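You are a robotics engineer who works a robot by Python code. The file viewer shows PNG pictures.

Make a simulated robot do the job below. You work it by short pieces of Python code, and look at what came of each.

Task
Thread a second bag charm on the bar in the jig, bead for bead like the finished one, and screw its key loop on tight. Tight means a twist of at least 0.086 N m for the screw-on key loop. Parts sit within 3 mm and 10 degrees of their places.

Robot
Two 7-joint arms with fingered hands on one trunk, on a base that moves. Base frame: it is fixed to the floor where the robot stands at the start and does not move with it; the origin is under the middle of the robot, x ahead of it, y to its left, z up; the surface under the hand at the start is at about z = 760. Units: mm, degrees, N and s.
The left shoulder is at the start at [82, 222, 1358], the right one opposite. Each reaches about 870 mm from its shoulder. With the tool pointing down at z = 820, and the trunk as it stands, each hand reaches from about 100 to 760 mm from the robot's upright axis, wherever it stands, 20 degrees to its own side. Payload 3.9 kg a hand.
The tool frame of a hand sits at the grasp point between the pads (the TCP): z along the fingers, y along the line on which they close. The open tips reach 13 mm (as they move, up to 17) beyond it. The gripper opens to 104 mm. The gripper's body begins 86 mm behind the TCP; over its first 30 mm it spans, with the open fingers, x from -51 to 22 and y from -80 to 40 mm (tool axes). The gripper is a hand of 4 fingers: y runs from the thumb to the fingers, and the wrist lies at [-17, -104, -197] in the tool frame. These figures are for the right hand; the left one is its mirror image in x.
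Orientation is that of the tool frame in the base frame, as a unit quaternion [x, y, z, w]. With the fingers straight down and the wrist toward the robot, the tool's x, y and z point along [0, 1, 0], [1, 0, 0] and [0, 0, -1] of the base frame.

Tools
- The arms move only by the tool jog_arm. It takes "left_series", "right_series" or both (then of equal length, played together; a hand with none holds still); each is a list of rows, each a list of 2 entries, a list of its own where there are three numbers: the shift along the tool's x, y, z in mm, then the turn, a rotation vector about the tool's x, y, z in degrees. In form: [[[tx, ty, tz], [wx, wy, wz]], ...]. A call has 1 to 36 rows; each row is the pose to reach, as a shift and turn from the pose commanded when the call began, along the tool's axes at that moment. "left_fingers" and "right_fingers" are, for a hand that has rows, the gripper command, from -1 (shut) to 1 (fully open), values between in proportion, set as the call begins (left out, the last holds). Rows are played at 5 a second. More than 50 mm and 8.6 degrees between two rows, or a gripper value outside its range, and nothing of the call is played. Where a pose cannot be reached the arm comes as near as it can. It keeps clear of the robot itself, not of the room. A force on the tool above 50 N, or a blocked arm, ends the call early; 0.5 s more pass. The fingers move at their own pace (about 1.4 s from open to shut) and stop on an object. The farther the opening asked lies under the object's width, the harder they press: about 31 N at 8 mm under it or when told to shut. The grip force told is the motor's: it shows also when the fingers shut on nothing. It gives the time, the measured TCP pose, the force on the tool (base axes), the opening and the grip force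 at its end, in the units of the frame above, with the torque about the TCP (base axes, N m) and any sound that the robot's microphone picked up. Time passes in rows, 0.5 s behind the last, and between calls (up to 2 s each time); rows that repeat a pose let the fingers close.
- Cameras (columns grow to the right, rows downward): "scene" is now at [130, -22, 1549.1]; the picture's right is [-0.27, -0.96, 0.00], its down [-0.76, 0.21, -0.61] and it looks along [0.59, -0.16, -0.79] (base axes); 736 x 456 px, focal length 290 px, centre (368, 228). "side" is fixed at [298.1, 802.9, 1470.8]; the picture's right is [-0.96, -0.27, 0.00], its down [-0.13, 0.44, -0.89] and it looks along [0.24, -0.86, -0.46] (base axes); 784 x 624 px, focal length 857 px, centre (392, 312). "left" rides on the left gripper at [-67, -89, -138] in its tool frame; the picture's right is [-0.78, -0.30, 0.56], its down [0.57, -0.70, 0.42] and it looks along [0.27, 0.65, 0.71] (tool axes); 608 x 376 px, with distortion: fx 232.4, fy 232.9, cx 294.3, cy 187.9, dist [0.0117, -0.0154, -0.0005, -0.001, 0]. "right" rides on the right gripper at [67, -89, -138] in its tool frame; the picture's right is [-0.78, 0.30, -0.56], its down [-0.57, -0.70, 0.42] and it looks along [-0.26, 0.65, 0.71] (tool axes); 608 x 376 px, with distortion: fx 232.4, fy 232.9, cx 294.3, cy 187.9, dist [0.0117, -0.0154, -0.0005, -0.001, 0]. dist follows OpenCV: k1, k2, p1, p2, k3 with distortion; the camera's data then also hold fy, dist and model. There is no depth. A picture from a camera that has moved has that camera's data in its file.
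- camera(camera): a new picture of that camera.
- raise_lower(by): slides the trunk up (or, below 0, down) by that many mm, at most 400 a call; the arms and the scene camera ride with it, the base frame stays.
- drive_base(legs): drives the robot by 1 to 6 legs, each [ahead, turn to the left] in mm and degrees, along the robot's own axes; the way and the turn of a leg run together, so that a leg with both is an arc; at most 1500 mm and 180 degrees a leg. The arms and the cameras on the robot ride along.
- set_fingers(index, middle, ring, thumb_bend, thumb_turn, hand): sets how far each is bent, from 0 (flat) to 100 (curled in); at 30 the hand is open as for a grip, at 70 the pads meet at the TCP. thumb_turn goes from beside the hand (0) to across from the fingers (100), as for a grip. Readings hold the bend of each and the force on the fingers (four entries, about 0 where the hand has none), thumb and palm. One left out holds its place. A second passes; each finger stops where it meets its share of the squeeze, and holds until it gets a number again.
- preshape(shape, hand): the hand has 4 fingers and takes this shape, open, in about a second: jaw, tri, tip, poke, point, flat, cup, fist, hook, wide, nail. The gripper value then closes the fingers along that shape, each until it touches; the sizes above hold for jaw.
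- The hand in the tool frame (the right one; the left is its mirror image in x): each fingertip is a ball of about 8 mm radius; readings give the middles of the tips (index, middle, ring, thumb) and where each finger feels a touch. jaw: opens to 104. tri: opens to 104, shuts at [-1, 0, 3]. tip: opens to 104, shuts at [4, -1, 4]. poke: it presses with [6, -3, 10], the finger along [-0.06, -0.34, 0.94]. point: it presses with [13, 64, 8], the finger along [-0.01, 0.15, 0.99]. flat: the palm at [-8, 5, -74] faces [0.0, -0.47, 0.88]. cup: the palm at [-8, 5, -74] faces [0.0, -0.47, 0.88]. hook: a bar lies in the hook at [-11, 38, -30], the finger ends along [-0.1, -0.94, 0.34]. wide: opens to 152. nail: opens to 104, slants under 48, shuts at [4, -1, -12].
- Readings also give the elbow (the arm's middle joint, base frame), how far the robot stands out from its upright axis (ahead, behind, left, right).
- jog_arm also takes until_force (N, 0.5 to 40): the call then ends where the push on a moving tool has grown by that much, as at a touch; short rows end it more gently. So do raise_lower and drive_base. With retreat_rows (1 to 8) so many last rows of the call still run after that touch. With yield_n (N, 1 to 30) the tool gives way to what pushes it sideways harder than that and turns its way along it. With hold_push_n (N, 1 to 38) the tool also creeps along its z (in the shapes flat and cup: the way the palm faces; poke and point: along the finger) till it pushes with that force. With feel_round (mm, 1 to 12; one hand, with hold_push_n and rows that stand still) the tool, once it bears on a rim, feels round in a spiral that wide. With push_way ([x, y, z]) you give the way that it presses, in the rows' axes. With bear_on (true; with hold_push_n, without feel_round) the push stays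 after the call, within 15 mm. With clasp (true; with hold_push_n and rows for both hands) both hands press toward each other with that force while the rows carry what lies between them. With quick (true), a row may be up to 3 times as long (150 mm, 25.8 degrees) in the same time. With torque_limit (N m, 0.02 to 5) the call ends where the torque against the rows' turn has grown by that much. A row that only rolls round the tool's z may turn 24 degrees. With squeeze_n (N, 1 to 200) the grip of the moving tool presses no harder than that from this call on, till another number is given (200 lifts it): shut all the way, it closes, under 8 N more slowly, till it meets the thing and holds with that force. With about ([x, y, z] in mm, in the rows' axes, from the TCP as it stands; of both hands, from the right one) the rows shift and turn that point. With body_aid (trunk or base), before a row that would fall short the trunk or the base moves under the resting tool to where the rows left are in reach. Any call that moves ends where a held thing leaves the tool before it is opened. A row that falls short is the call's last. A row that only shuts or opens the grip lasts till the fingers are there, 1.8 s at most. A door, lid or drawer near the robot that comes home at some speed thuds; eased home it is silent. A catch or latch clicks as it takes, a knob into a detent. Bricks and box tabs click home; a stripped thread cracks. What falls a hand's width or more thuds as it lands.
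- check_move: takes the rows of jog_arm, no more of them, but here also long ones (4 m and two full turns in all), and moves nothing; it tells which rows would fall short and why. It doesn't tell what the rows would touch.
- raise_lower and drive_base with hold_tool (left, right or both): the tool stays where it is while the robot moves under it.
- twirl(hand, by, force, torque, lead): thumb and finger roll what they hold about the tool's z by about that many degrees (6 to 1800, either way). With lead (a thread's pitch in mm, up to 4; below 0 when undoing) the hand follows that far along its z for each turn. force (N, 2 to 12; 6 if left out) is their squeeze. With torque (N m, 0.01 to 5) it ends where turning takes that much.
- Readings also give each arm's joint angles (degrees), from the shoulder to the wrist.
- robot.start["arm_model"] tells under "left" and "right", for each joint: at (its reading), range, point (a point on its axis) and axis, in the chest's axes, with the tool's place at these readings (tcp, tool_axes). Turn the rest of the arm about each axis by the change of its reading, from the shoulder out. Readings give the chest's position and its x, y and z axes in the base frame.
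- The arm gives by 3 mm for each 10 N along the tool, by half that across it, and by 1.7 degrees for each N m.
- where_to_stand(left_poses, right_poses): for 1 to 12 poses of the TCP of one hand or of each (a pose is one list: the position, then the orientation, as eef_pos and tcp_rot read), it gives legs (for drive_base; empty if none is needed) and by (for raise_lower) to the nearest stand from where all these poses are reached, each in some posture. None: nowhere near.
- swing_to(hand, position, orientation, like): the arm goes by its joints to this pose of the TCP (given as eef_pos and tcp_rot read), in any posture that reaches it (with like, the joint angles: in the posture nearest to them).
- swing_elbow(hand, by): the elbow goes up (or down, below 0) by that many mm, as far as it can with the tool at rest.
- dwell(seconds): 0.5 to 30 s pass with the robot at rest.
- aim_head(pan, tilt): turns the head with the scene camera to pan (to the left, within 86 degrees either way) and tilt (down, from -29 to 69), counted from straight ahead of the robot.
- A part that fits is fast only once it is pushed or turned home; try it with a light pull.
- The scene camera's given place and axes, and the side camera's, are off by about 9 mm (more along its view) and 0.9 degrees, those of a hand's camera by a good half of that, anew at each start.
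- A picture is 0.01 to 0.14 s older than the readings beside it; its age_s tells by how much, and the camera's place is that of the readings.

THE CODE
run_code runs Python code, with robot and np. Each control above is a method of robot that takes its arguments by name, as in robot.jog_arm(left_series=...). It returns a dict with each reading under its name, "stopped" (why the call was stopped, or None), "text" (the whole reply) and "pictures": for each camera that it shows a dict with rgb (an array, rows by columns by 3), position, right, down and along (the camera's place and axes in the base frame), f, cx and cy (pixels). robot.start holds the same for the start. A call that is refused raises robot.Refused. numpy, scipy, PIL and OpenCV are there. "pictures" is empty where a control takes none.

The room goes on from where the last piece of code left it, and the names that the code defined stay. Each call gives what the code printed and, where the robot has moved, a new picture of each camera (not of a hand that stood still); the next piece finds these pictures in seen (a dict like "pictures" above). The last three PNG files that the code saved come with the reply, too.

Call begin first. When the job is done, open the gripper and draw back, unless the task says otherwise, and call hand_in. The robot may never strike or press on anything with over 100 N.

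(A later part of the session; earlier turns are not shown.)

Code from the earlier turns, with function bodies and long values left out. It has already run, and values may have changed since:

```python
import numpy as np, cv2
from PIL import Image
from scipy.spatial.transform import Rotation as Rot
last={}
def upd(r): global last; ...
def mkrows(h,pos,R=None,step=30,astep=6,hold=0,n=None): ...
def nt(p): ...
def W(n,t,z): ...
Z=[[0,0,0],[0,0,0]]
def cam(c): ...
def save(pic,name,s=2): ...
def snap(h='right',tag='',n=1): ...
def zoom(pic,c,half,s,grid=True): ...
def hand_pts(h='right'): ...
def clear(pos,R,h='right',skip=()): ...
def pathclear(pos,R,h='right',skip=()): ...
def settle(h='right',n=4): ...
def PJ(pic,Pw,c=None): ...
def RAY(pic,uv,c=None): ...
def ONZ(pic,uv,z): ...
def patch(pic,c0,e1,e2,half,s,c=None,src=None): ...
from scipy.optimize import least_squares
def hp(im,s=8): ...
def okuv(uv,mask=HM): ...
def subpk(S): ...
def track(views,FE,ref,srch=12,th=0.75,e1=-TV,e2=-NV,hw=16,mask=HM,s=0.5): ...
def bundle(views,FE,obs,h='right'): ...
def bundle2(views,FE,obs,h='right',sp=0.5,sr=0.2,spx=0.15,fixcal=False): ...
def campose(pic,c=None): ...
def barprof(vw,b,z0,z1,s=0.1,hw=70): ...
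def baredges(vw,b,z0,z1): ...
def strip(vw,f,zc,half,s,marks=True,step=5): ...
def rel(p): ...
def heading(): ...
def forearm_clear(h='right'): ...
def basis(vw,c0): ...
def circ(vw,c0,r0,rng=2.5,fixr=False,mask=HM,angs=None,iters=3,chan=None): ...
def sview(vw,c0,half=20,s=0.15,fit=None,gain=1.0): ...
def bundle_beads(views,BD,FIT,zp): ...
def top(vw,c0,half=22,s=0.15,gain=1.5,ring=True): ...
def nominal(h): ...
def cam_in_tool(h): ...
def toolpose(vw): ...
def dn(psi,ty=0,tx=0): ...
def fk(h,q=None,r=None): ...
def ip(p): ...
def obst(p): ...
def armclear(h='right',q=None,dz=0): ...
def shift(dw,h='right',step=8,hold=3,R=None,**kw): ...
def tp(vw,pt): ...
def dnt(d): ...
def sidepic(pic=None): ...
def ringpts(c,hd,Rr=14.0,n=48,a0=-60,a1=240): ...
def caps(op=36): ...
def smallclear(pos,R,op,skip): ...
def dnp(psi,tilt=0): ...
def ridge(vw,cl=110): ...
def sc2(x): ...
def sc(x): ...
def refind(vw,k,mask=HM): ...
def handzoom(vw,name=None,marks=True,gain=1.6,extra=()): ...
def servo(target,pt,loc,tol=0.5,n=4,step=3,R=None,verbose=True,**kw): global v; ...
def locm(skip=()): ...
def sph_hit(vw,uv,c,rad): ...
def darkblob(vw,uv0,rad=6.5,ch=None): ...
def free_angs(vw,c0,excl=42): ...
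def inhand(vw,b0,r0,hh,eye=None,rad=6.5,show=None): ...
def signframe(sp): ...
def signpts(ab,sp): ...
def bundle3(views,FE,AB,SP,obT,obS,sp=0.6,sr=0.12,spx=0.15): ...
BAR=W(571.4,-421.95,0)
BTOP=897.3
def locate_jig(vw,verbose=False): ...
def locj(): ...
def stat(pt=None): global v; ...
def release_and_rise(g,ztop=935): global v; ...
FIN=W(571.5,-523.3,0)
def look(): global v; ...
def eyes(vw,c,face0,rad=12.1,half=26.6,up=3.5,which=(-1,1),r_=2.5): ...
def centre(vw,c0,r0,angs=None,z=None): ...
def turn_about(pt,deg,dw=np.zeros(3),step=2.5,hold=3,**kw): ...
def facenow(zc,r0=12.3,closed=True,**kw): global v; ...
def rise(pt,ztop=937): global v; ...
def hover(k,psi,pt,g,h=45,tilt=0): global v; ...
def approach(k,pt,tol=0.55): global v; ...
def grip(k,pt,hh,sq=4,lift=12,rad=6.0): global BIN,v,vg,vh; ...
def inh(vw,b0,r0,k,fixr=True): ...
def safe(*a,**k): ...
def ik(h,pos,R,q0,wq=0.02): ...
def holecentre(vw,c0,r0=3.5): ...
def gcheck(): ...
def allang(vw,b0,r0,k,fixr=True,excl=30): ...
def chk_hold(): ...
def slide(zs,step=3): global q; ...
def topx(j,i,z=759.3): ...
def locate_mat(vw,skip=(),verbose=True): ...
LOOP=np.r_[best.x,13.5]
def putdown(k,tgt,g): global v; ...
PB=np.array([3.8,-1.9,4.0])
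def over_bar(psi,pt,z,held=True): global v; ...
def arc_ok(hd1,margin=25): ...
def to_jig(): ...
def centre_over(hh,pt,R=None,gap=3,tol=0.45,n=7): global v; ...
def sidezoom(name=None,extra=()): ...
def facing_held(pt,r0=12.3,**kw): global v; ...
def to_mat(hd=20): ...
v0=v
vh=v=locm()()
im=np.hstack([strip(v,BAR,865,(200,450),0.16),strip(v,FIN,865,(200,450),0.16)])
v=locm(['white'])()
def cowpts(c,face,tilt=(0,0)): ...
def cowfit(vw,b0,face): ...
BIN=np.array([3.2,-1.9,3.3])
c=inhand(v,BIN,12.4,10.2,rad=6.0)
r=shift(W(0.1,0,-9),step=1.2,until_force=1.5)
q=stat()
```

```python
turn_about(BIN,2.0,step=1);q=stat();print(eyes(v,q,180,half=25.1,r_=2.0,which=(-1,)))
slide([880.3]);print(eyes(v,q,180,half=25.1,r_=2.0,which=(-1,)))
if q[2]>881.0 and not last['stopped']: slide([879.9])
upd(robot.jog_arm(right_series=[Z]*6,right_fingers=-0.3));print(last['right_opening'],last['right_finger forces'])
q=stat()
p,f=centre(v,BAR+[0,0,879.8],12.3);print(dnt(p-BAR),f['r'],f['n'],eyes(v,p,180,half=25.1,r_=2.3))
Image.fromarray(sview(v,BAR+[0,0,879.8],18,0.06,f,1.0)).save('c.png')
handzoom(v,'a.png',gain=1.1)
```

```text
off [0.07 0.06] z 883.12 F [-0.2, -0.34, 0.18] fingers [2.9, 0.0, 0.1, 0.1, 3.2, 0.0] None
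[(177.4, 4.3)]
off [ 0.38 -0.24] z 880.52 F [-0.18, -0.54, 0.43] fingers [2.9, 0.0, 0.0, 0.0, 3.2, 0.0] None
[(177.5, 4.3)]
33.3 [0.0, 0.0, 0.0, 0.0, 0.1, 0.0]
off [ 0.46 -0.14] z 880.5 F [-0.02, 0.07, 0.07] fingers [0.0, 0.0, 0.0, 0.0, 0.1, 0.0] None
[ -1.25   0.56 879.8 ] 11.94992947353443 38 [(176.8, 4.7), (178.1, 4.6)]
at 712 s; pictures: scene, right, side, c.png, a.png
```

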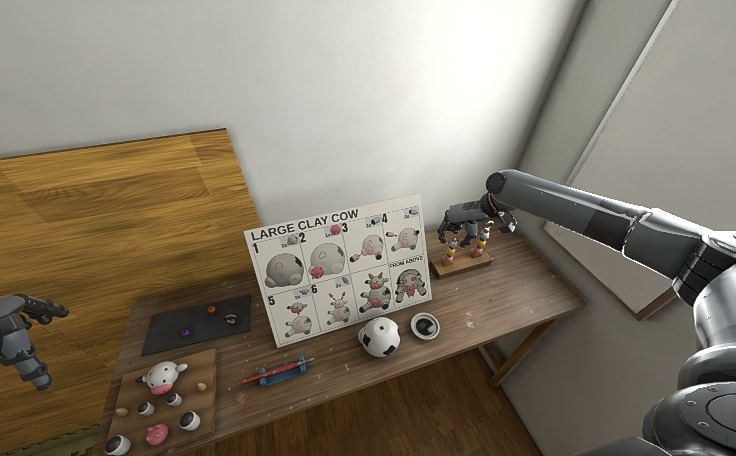

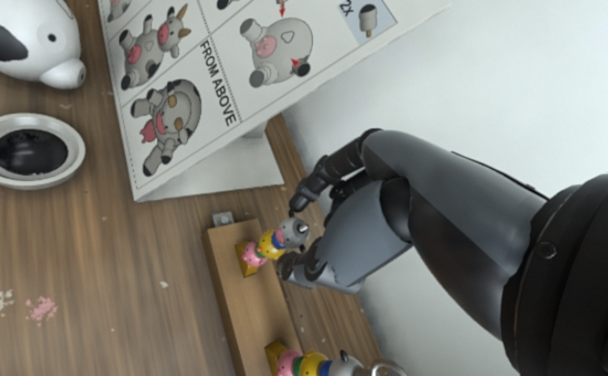

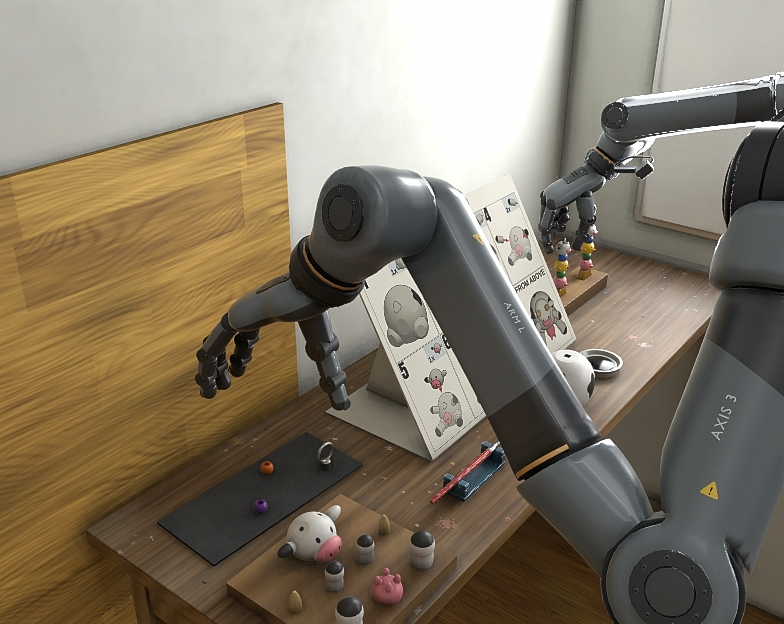

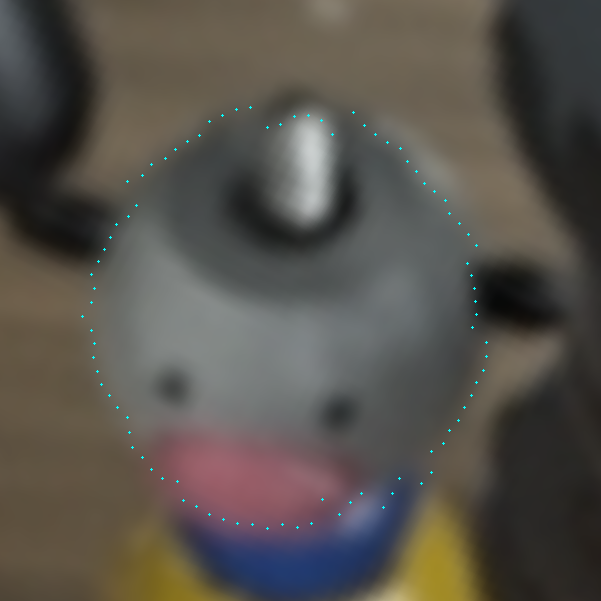

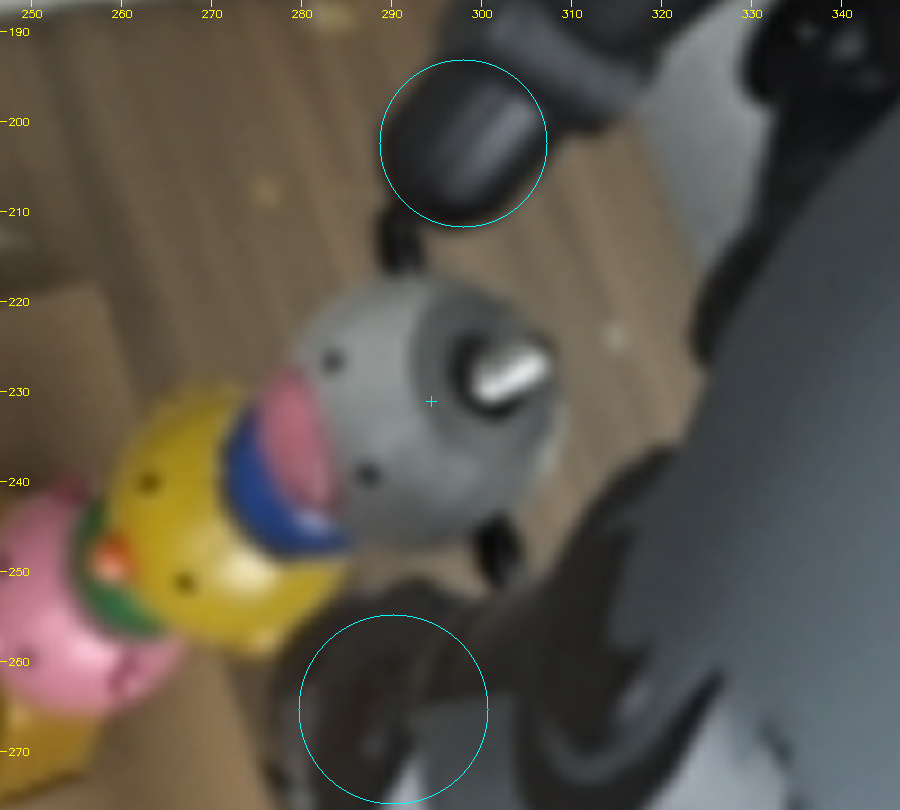

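```python
rise(BIN,945)
for j in robot.start['arm_model']['right']['joints'] if 'joints' in robot.start['arm_model']['right'] else robot.start['arm_model']['right'].items(): print(j)
for psi in range(-60,91,15):
    R=dn(psi);tgt=BAR+[0,0,900]-R.apply(PB)
    print(psi,{a:round(x) for a,x in clear(tgt,R).items() if x<70},robot.check_move(right_series=mkrows('right',tgt,R,30,6))['text'][:100].replace('\n',' '))
```

```text
risen [  0.3    0.59 943.71]
('at', [-33.97, 35.9, 3.66, 143.59, 23.96, -68.22, 19.12])
('range', [[-66.0, 170.0], [-23.0, 147.0], [-147.0, 147.0], [2.0, 144.0], [-164.0, 164.0], [-115.0, 115.0], [-172.0, 172.0]])
('point', [[69.8, -153.5, 0.1], [58.4, -222.0, 3.4], [12.5, -268.7, -53.5], [-69.6, -384.2, -201.0], [41.9, -365.7, -199.3], [272.1, -353.4, -133.4], [305.2, -353.4, -177.3]])
('axis', [[0.0, -0.9553, 0.2956], [-0.8294, 0.1651, 0.5336], [-0.5291, -0.5386, -0.6557], [0.1258, -0.814, 0.5671], [0.9239, 0.3043, 0.2319], [0.2617, -0.9448, 0.1973], [0.6019, 0.0, -0.7985]])
('slides', [False, False, False, False, False, False, False])
('tcp', [376.6, -336.6, -329.9])
('tool_axes', [[-0.0001, 1.0, -0.0001], [1.0, 0.0001, 0.0002], [0.0002, -0.0001, -1.0]])
-60 {'sign': 33, 'fin': 20, 'bar': -12} every row is in reach right fingertips at the last pose, as now bent (base frame): [[380.0, -632.0, 
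-45 {'sign': 53, 'fin': 21, 'bar': -12} every row is in reach right fingertips at the last pose, as now bent (base frame): [[386.0, -629.0, 
-30 {'sign': 63, 'fin': 29, 'bar': -12} every row is in reach right fingertips at the last pose, as now bent (base frame): [[391.0, -624.0, 
-15 {'sign': 70, 'fin': 33, 'bar': -12} every row is in reach right fingertips at the last pose, as now bent (base frame): [[395.0, -618.0, 
0 {'sign': 59, 'fin': 39, 'bar': -12} every row is in reach right fingertips at the last pose, as now bent (base frame): [[398.0, -611.0, 
15 {'sign': 46, 'fin': 49, 'bar': -12} every row is in reach right fingertips at the last pose, as now bent (base frame): [[398.0, -604.0, 
30 {'sign': 33, 'fin': 53, 'bar': -12} every row is in reach right fingertips at the last pose, as now bent (base frame): [[397.0, -597.0, 
45 {'sign': 23, 'fin': 43, 'bar': -12} every row is in reach right fingertips at the last pose, as now bent (base frame): [[394.0, -591.0, 
60 {'sign': 16, 'fin': 35, 'bar': -12} every row is in reach right fingertips at the last pose, as now bent (base frame): [[389.0, -586.0, 
75 {'sign': 18, 'fin': 30, 'bar': -12} every row is in reach right fingertips at the last pose, as now bent (base frame): [[383.0, -582.0, 
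90 {'sign': 14, 'fin': 29, 'bar': -12} every row is in reach right fingertips at the last pose, as now bent (base frame): [[376.0, -579.0,
at 715 s; pictures: scene, right, side
```

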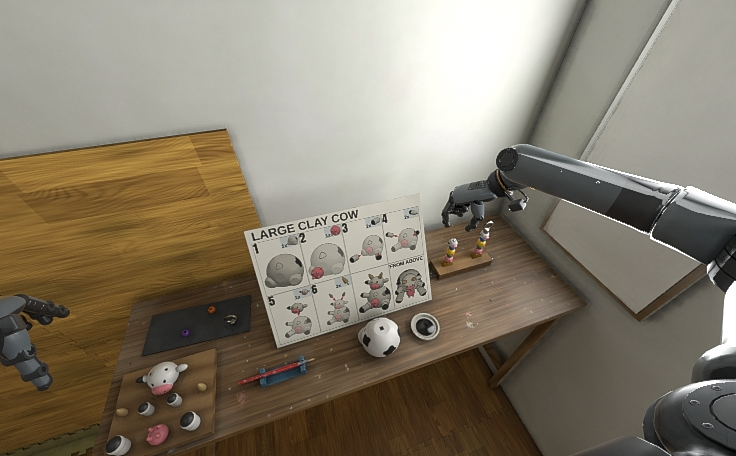

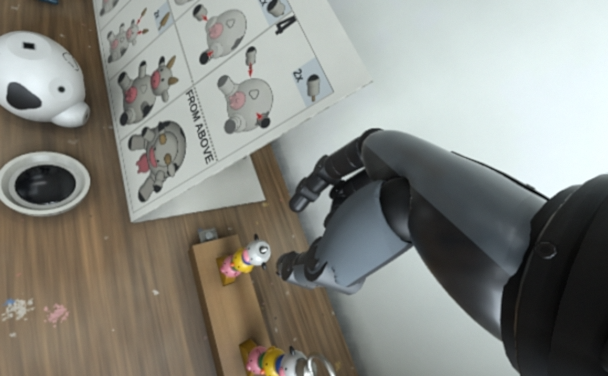

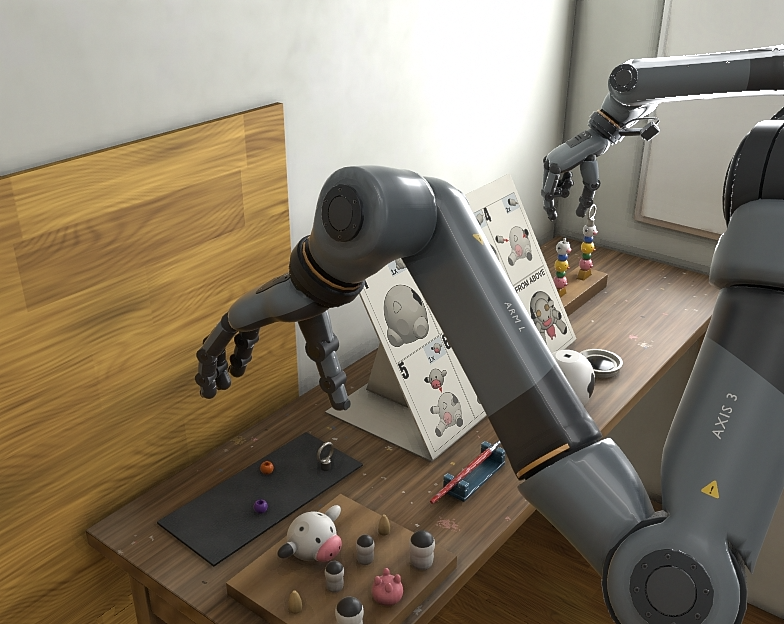

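```python
safe(W(495,-425,945),dn(0),step=12,astep=4,margin=8)
safe(W(460,-470,920),dn(-30),step=15,astep=5)
R=dn(-48);pos=W(490,-505,835)
print({a:round(x) for a,x in clear(pos,R).items() if x<90})
safe(pos,R,step=12,astep=4,hold=4);print(armclear())
v=locate_jig(snap('right','look',6),True);vtip=v
im=np.hstack([strip(v,BAR,888,(300,400),0.06),strip(v,FIN,905,(300,400),0.08)]);Image.fromarray(im).save('a.png')
print(dnt(campose(v)[0]-BAR))
```

```text
{'table': 59, 'fin': 8, 'bar': 89}
Traceback (most recent call last):
  File "code118", line 5, in <module>
    safe(pos,R,step=12,astep=4,hold=4);print(armclear())
    ~~~~^^^^^^^^^^^^^^^^^^^^^^^^^^^^^^
  File "code63", line 4, in safe
    r=_safe0(*a,**k)
  File "code11", line 40, in safe
    assert min(c.values())>=margin,c
           ^^^^^^^^^^^^^^^^^^^^^^^
AssertionError: {'fin': 8, 'table': 59, 'bar': 83}
at 720 s; pictures: scene, right, side
```

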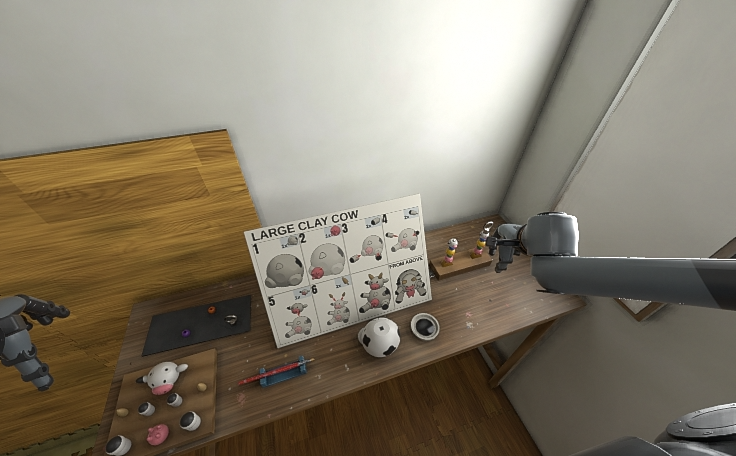

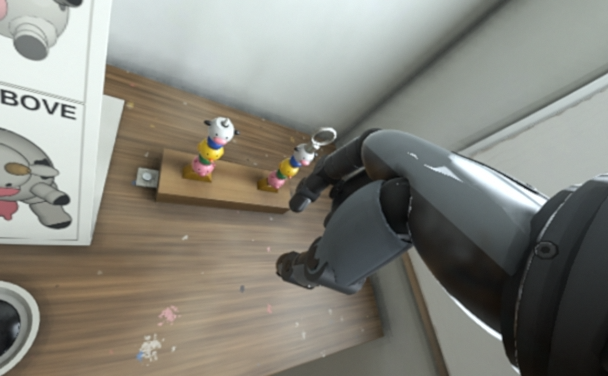

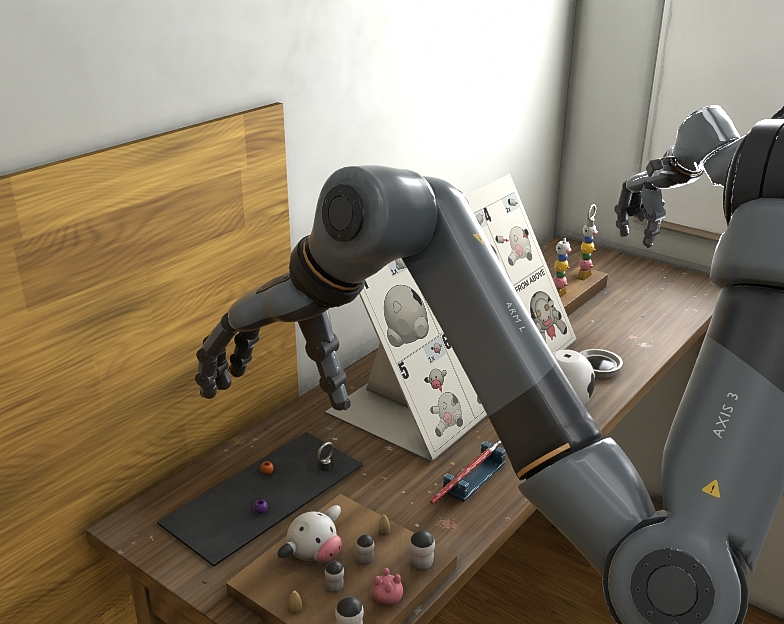

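```python
R=dn(-45);pos=W(468,-510,838)
print({a:round(x) for a,x in clear(pos,R).items() if x<90})
safe(pos,R,step=12,astep=4,hold=4);print(armclear())
v=locate_jig(snap('right','look',6),True);vtip=v
im=np.hstack([strip(v,BAR,885,(300,400),0.06),strip(v,FIN,905,(300,400),0.08)]);Image.fromarray(im).save('a.png')
print(dnt(campose(v)[0]-BAR))
```

```text
{'table': 62, 'fin': 28}
{'rwall': 143, 'fin': 162, 'bar': 185, 'table': 191}
jig 10 0 [ 1.2  -0.29  0.32  0.11 -0.12  0.08] med 0.06382062671357858
[-121.24   29.76  976.66]
at 722 s; pictures: scene, right, side, a.png
```

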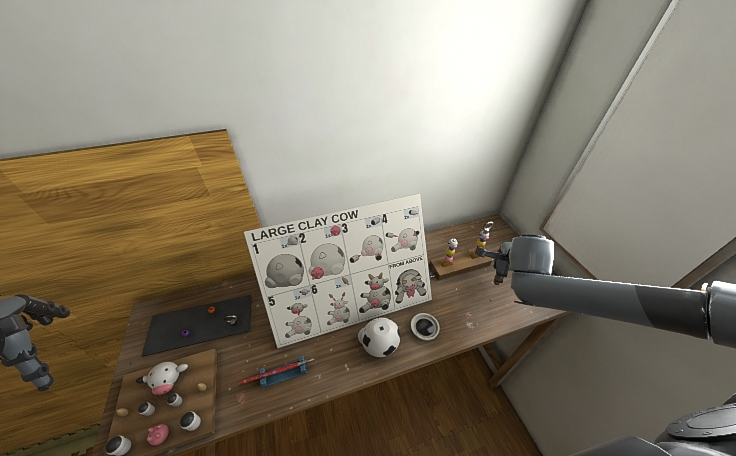

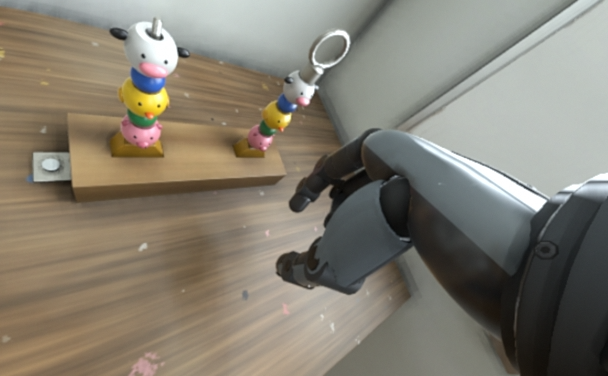

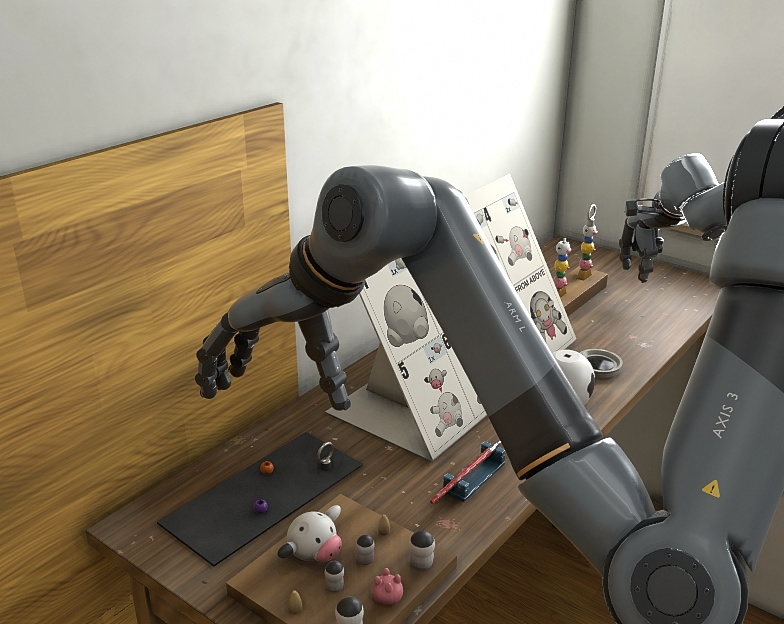

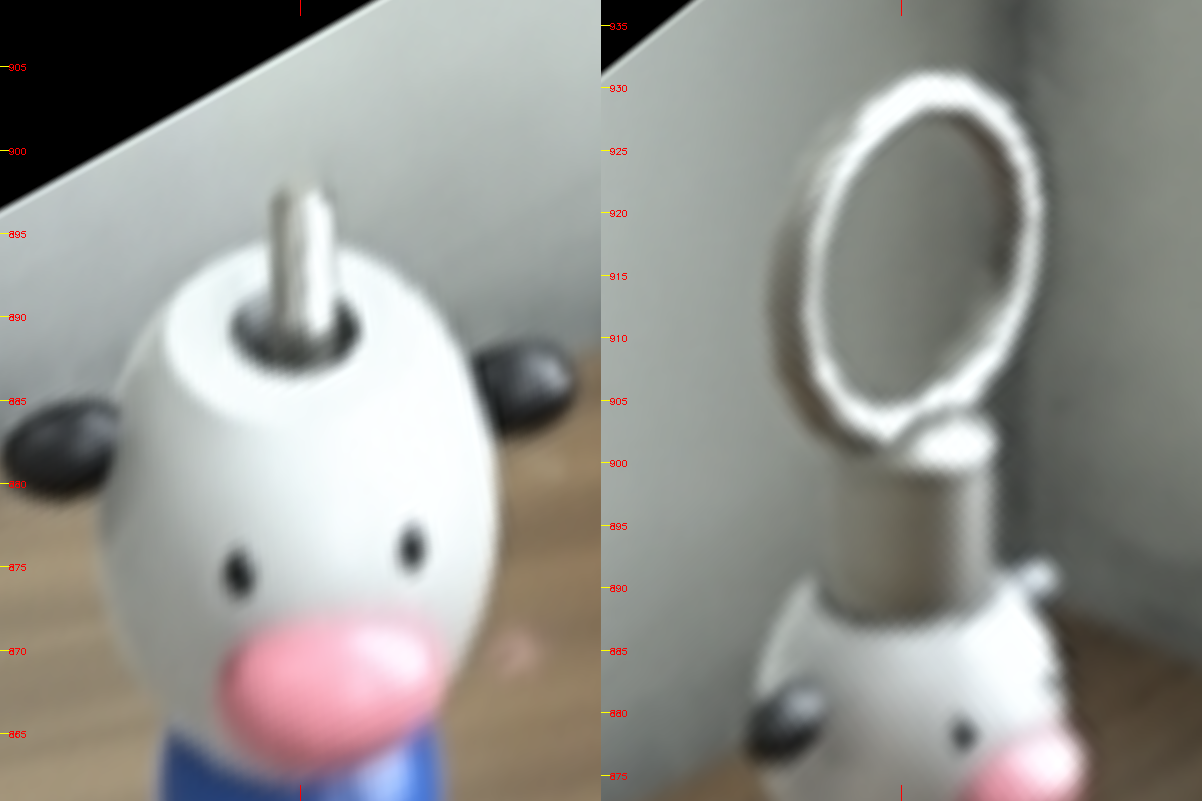

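```python
safe(W(455,-480,920),dn(-15),step=15,astep=5)
to_mat(22)
r=upd(robot.preshape(shape='tri',hand='right'));print(last['right_opening'],last['right_fingertips'],last.get('right_bend'))
for g in (-0.3,-0.55,-0.75):
    upd(robot.jog_arm(right_series=[Z]*7,right_fingers=g));print(g,last['right_opening'],last['right_fingertips'])
print([k for k in last.keys()])
s=snap('right','x',2);handzoom(s,'a.png',gain=1.3)
```

```text
!! goto right err [ 0.04 -2.51  1.2 ] 0.28 None
!! goto right err [-0.51  2.41 -1.1 ] 0.14 None
!! goto right err [ 1.69 -0.41  2.6 ] 0.42 None
travel {'rwall': 164, 'cow': 238, 'sign': 258, 'table': 297} [15.3, 64.7, -43.3, 136.0, 18.8, -79.8, 76.6] [ 114.53 -479.41 1138.9 ]
arc clear 37
[1.2, 1.8, 22.4] [482.3  189.04 959.  ] {'sign': 186, 'cow': 204, 'back': 235, 'board': 264}
101.8 [[12.4, 57.6, 2.7], [-11.8, 56.1, 3.9], [-29.9, -6.7, -53.8], [0.2, -58.9, 1.0]] [31.0, 33.0, 95.0, 34.0, 97.0]
-0.3 36.0 [[9.9, 26.0, 4.4], [-11.3, 25.9, 4.2], [-29.9, -6.7, -53.8], [-0.5, -27.5, 2.8]]
-0.55 23.8 [[8.5, 20.6, 3.9], [-11.3, 18.7, 4.0], [-29.9, -6.7, -53.8], [-0.1, -19.9, 3.4]]
-0.75 13.5 [[8.3, 13.7, 3.0], [-11.1, 14.1, 3.4], [-29.9, -6.7, -53.8], [0.2, -15.5, 2.9]]
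['stopped', 'text', 'clock', 'left_eef_pos', 'left_tcp_rot', 'left_force', 'left_mean force', 'left_wrist_torque', 'left_opening', 'left_gripper_force', 'left_shape', 'left_bend', 'left_finger forces', 'left_fingertips', 'left_joint angles', 'left_elbow', 'right_eef_pos', 'right_tcp_rot', 'right_force', 'right_mean force', 'right_wrist_torque', 'right_opening', 'right_gripper_force', 'right_shape', 'right_bend', 'right_finger forces', 'right_fingertips', 'right_joint angles', 'right_elbow', "right joints allow a turn about the tool's z of", 'trunk travel left (down, up)', 'robot x, y, heading', 'stands out', 'chest position', 'chest axes', 'head pan, tilt', 'pictures']
at 741 s; pictures: scene, right, left, side, a.png
```

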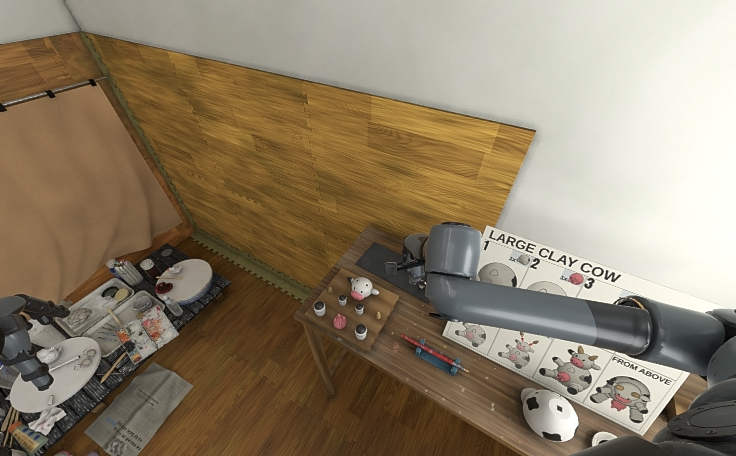

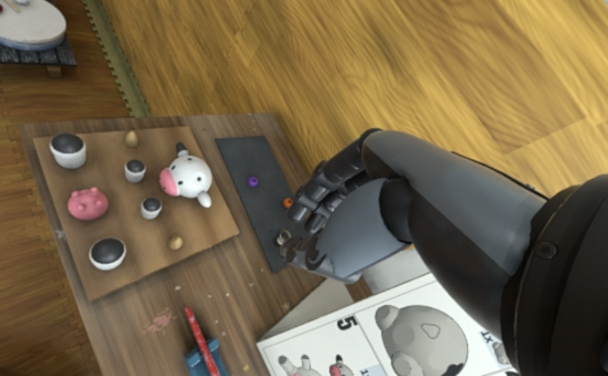

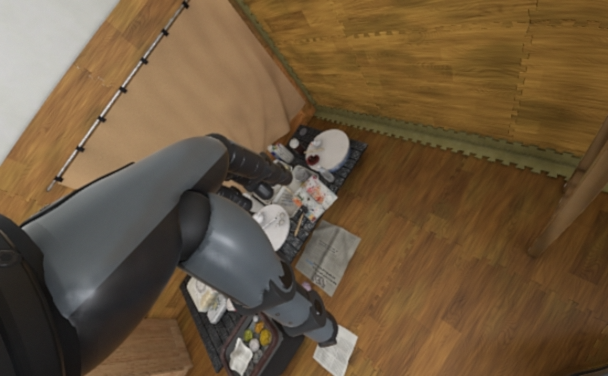

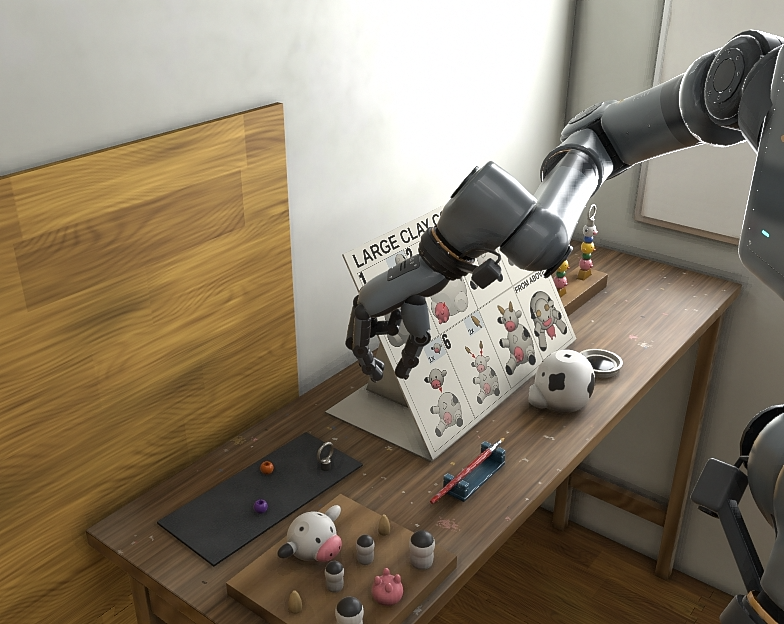

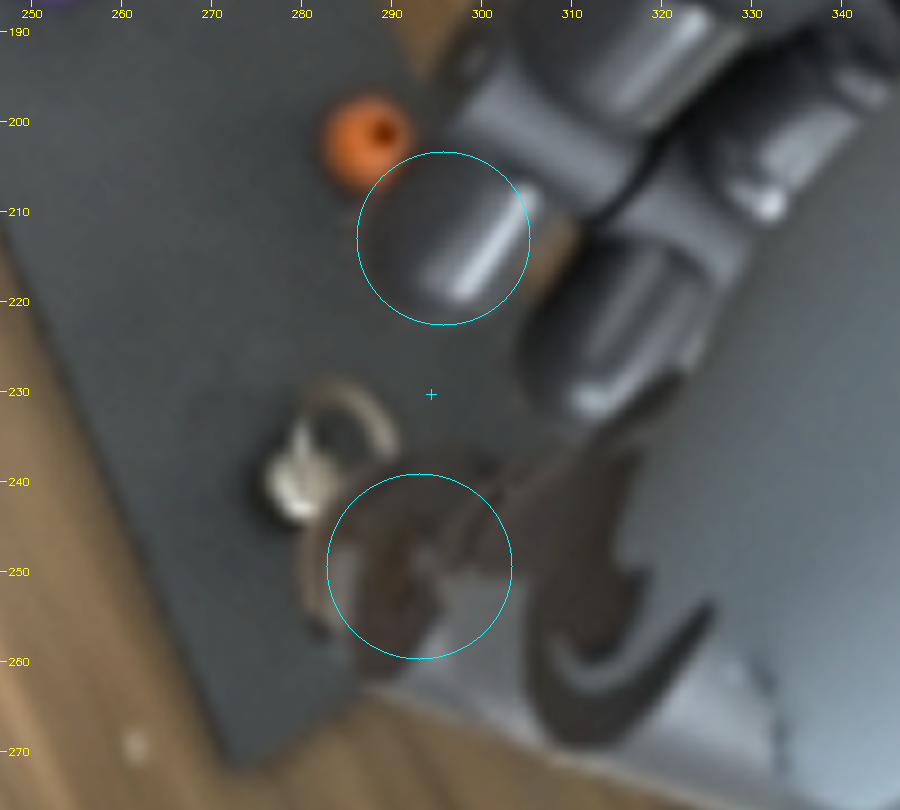

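```python
upd(robot.jog_arm(right_series=[Z]*4,right_fingers=-0.35))
LB=W(LOOP[0],LOOP[1],763.8)
LV=[]
for psi,off in ((0,W(0,-12,62)),(35,W(12,-5,62)),(-30,W(-8,-15,62)),(-1,W(0,0,60))):
    R=dn(psi);pos=LB+off
    safe(pos+[0,0,25],R,step=14,astep=5,margin=8)
    safe(pos,R,step=8,astep=5,hold=4,margin=8);print(psi,armclear(),{a:round(x) for a,x in clear(pos,R).items() if x<60})
    LV.append(locate_mat(snap('right','loop',4)))
def loopdraw(vw,b,hd,half=28,s=0.1,gain=1.8,Rr=13.7,zc=26.2,rb=6.9,hb=12,Rl=None,on=True):
    Rl=Rot.identity() if Rl is None else Rl
    c0=b+Rl.apply([0,0,20]);im=sview(vw,c0,half,s,None,gain);o,d,D,e1,e2=basis(vw,c0);hw=int(half/s)
    def ip(p):
        q=o+(p-o)*D/((p-o)@d)-c0;return (int(round(hw+q@e1/s)),int(round(hw+q@e2/s)))
    if on:
        for p in ringpts(np.array([0,0,zc]),hd,Rr,37,0,360): cv2.circle(im,ip(b+Rl.apply(p)),1,(255,0,0),-1)
        for z_ in (0,hb):
            for a in np.radians(np.arange(0,360,12)): cv2.circle(im,ip(b+Rl.apply([rb*np.cos(a),rb*np.sin(a),z_])),1,(0,255,255) if z_ else (0,255,0),-1)
    return im
ims=[loopdraw(x,LB,LOOP[3]) for x in LV];Image.fromarray(np.vstack([np.hstack(ims[:2]),np.hstack(ims[2:])])).save('a.png')
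```

```text
!! goto right err [2.62 4.25 0.3 ] 0.21 None
!! goto right err [-1.38 -1.95 -1.5 ] 0.24 None
0 {'sign': 101, 'board': 119, 'cow': 140, 'table': 177} {'table': 50, 'sign': 40}
locate 14 2 [ 0.24 -0.02 -2.2   0.04 -0.04 -0.01] med 0.4814881491232844
!! goto right err [1.67 1.36 1.5 ] 0.66 None
!! goto right err [-2.13 -1.44 -0.9 ] 0.25 None
35 {'sign': 48, 'back': 145, 'board': 149, 'cow': 172} {'table': 50, 'sign': 21}
locate 12 2 [ 0.02 -0.57 -0.5   0.01 -0.05  0.12] med 0.5023212224474966
-30 {'board': 114, 'cow': 118, 'sign': 131, 'cowhead': 153} {'table': 50, 'sign': 17}
locate 11 2 [ 0.72  0.12 -0.84 -0.07 -0.03  0.03] med 0.30739784421207617
-1 {'sign': 108, 'board': 114, 'cow': 134, 'cowhead': 172} {'table': 48, 'sign': 51}
locate 15 2 [-0.4  -0.48 -1.89  0.08 -0.02  0.02] med 0.6210539070244419
at 758 s; pictures: scene, right, side, a.png
```

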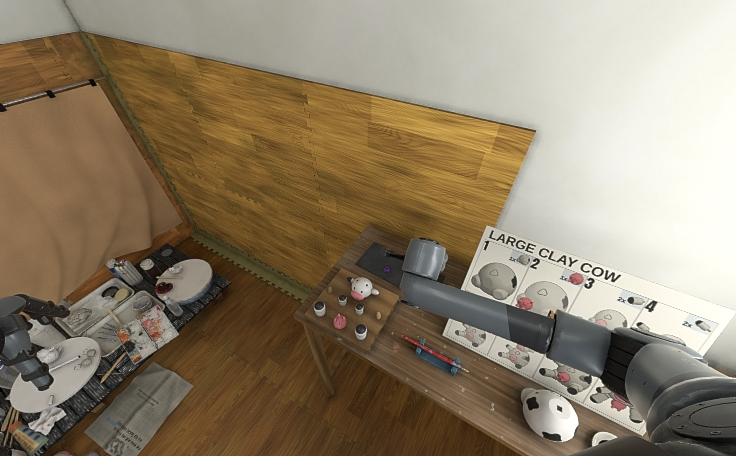

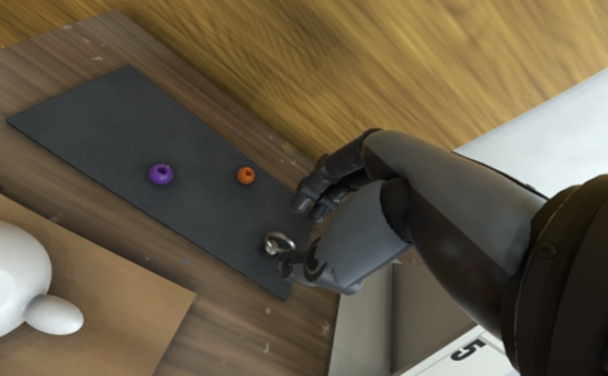

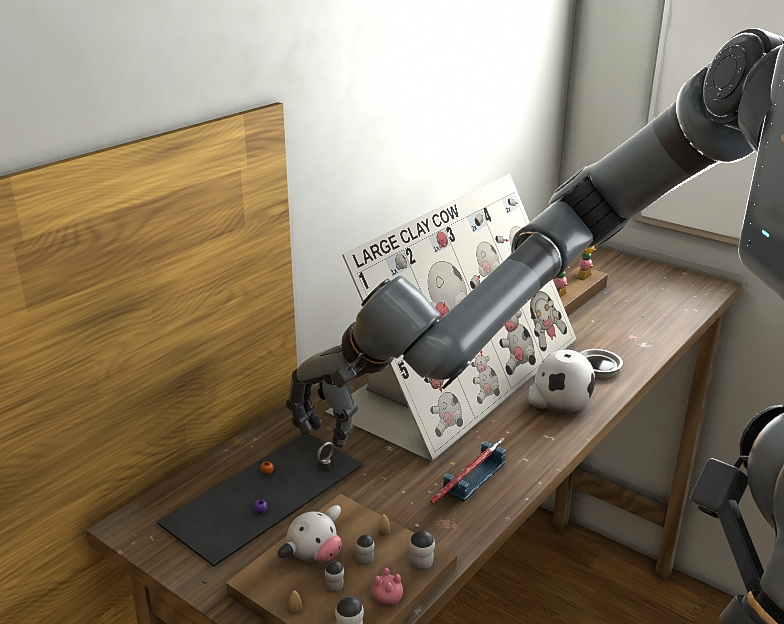

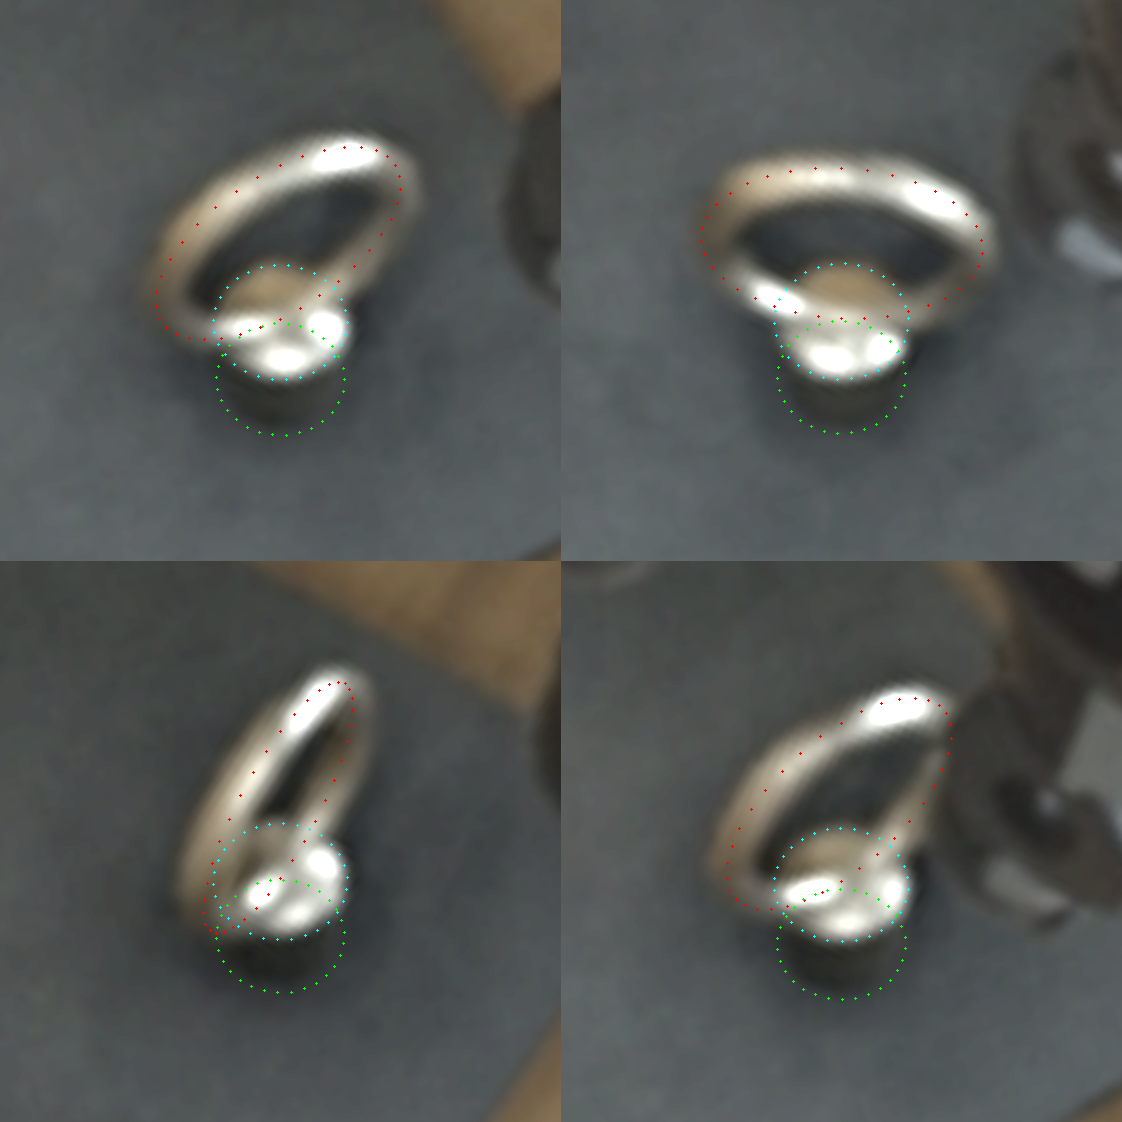

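```python
PL=np.array([-1.2,0.8,13.8])
v=LV[-1]
servo(LB+[0,0,25],PL,locm(),tol=0.8,n=1,step=4,R=dn(-3))
im0=loopdraw(v,LB,LOOP[3])
servo(LB+[0,0,4],PL,locm(),tol=0.5,n=1,step=3,until_force=2.5)
for i in range(7):
    e=LB-tp(v,PL)
    if np.linalg.norm(e[:2])<0.55 and abs(e[2])<0.5: break
    shift(e*(1 if i==0 else 0.8),step=2,until_force=2);v=locm()()
    print('  err',dnt(tp(v,PL)-LB),last.get('right_mean force'),last['right_finger forces'])
print(armclear(),last['right_joint angles'],last['right_fingertips'])
v0=v
Image.fromarray(np.hstack([im0,loopdraw(v,LB,LOOP[3])])).save('a.png')
```

```text
servo err [ 0.24  0.19 -1.57]
  servo err [-0.99  0.03  1.68]
  err [ 0.55  0.77 -0.13] [-0.06, 0.1, -0.21] [0.1, 0.0, 0.0, 0.0, 0.0, 0.0]
  err [ 0.48  0.71 -0.15] [0.31, 0.07, 0.14] [0.1, 0.1, 0.0, 0.1, 0.0, 0.0]
  err [ 0.16 -0.66 -0.29] [-0.03, 0.51, -0.17] [0.0, 0.1, 0.1, 0.0, 0.1, 0.0]
  err [-0.24  0.26  0.61] [0.09, 0.09, -0.07] [0.0, 0.0, 0.0, 0.0, 0.0, 0.1]
  err [-1.29 -0.59 -0.17] [-0.29, -0.24, 0.04] [0.1, 0.0, 0.0, 0.0, 0.0, 0.0]
  err [ 0.24 -0.15 -0.65] [0.3, 0.21, 0.24] [0.0, 0.2, 0.0, 0.1, 0.1, 0.0]
  err [-1.32 -0.37 -0.14] [0.04, 0.2, 0.3] [0.0, 0.4, 0.1, 0.0, 0.0, 0.0]
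{'board': 69, 'sign': 95, 'cow': 125, 'table': 130} [18.7, 41.7, -51.0, 91.7, 4.0, -77.3, 101.5] [[8.4, 24.0, 2.7], [-10.9, 25.7, 4.5], [-29.9, -6.7, -53.8], [1.2, -24.3, 2.9]]
at 770 s; pictures: scene, right, side, a.png
```

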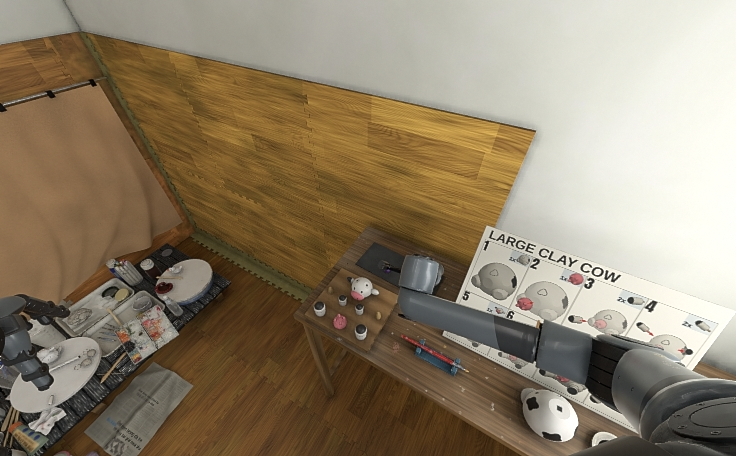

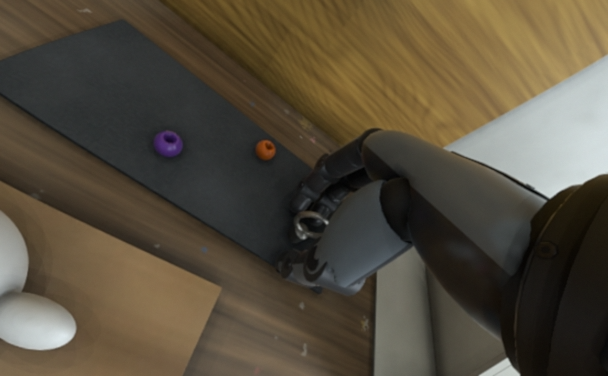

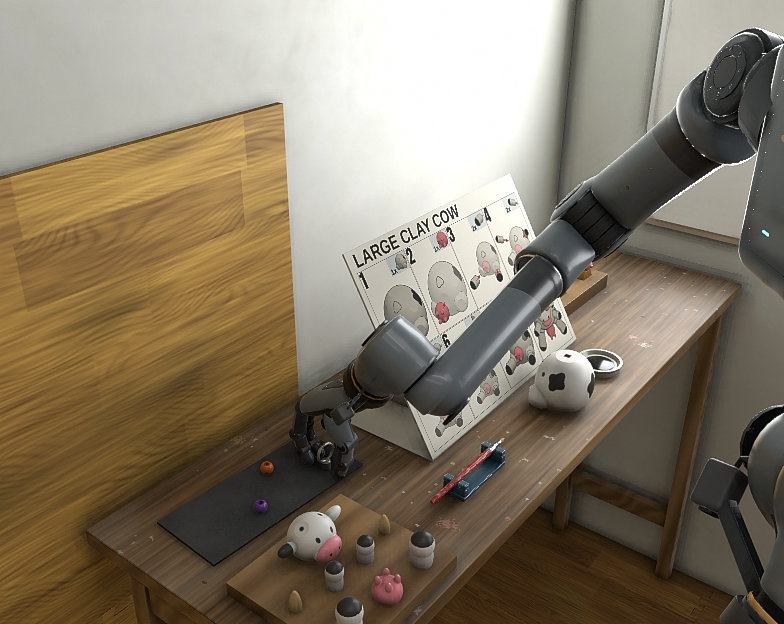

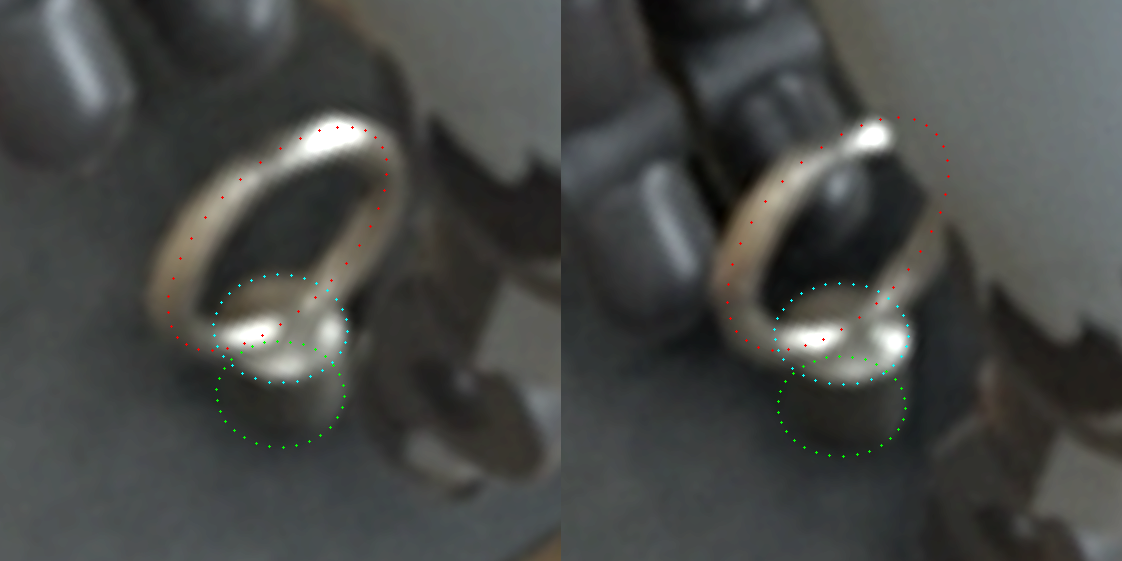

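```python
for i in range(5):
    e=LB+[0,0,0.15]-tp(v,PL)
    if np.linalg.norm(e[:2])<0.7 and abs(e[2])<0.5: break
    shift(e*0.7,step=2,until_force=2);v=locm()()
    print('  err',dnt(tp(v,PL)-LB),last.get('right_mean force'),last['right_finger forces'])
v0=v
r=upd(robot.jog_arm(right_series=[Z]*10,right_fingers=-1,squeeze_n=5))
print(last['right_opening'],last['right_fingertips'],last.get('right_touch'),last['right_finger forces'],last.get('right_mean force'))
vg=v=locm()()
Image.fromarray(np.hstack([loopdraw(v0,LB,LOOP[3]),loopdraw(v,LB,LOOP[3]),loopdraw(v,LB,LOOP[3],on=False)])).save('a.png')
```

```text
err [ 0.67 -0.69 -1.86] [-0.03, -0.07, 0.88] [0.0, 0.2, 0.0, 0.0, 0.1, 0.0]
  err [0.42 0.06 1.09] [0.12, 0.19, 0.14] [0.1, 0.0, 0.0, 0.0, 0.0, 0.0]
  err [-0.04  0.98  1.06] [-0.27, 0.06, 0.09] [0.0, 0.0, 0.0, 0.0, 0.0, 0.1]
  err [0.47 0.24 0.9 ] [0.06, 0.02, 0.12] [0.0, 0.0, 0.1, 0.0, 0.0, 0.1]
  err [ 0.64  0.29 -0.22] [0.0, 0.07, -0.41] [0.0, 0.0, 0.1, 0.1, 0.0, 0.0]
5.1 [[8.8, 11.5, 3.2], [-11.3, 8.8, 4.6], [-30.7, -5.4, -61.1], [-0.5, -11.8, 2.8]] [[4.1, 6.6, 1.7], [-6.9, 5.3, 3.2], None, [0.0, -5.1, 3.1]] [1.8, 3.5, 0.0, 0.0, 5.0, 0.0] [-0.06, -0.17, 0.08]
at 778 s; pictures: scene, right, side, a.png
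```

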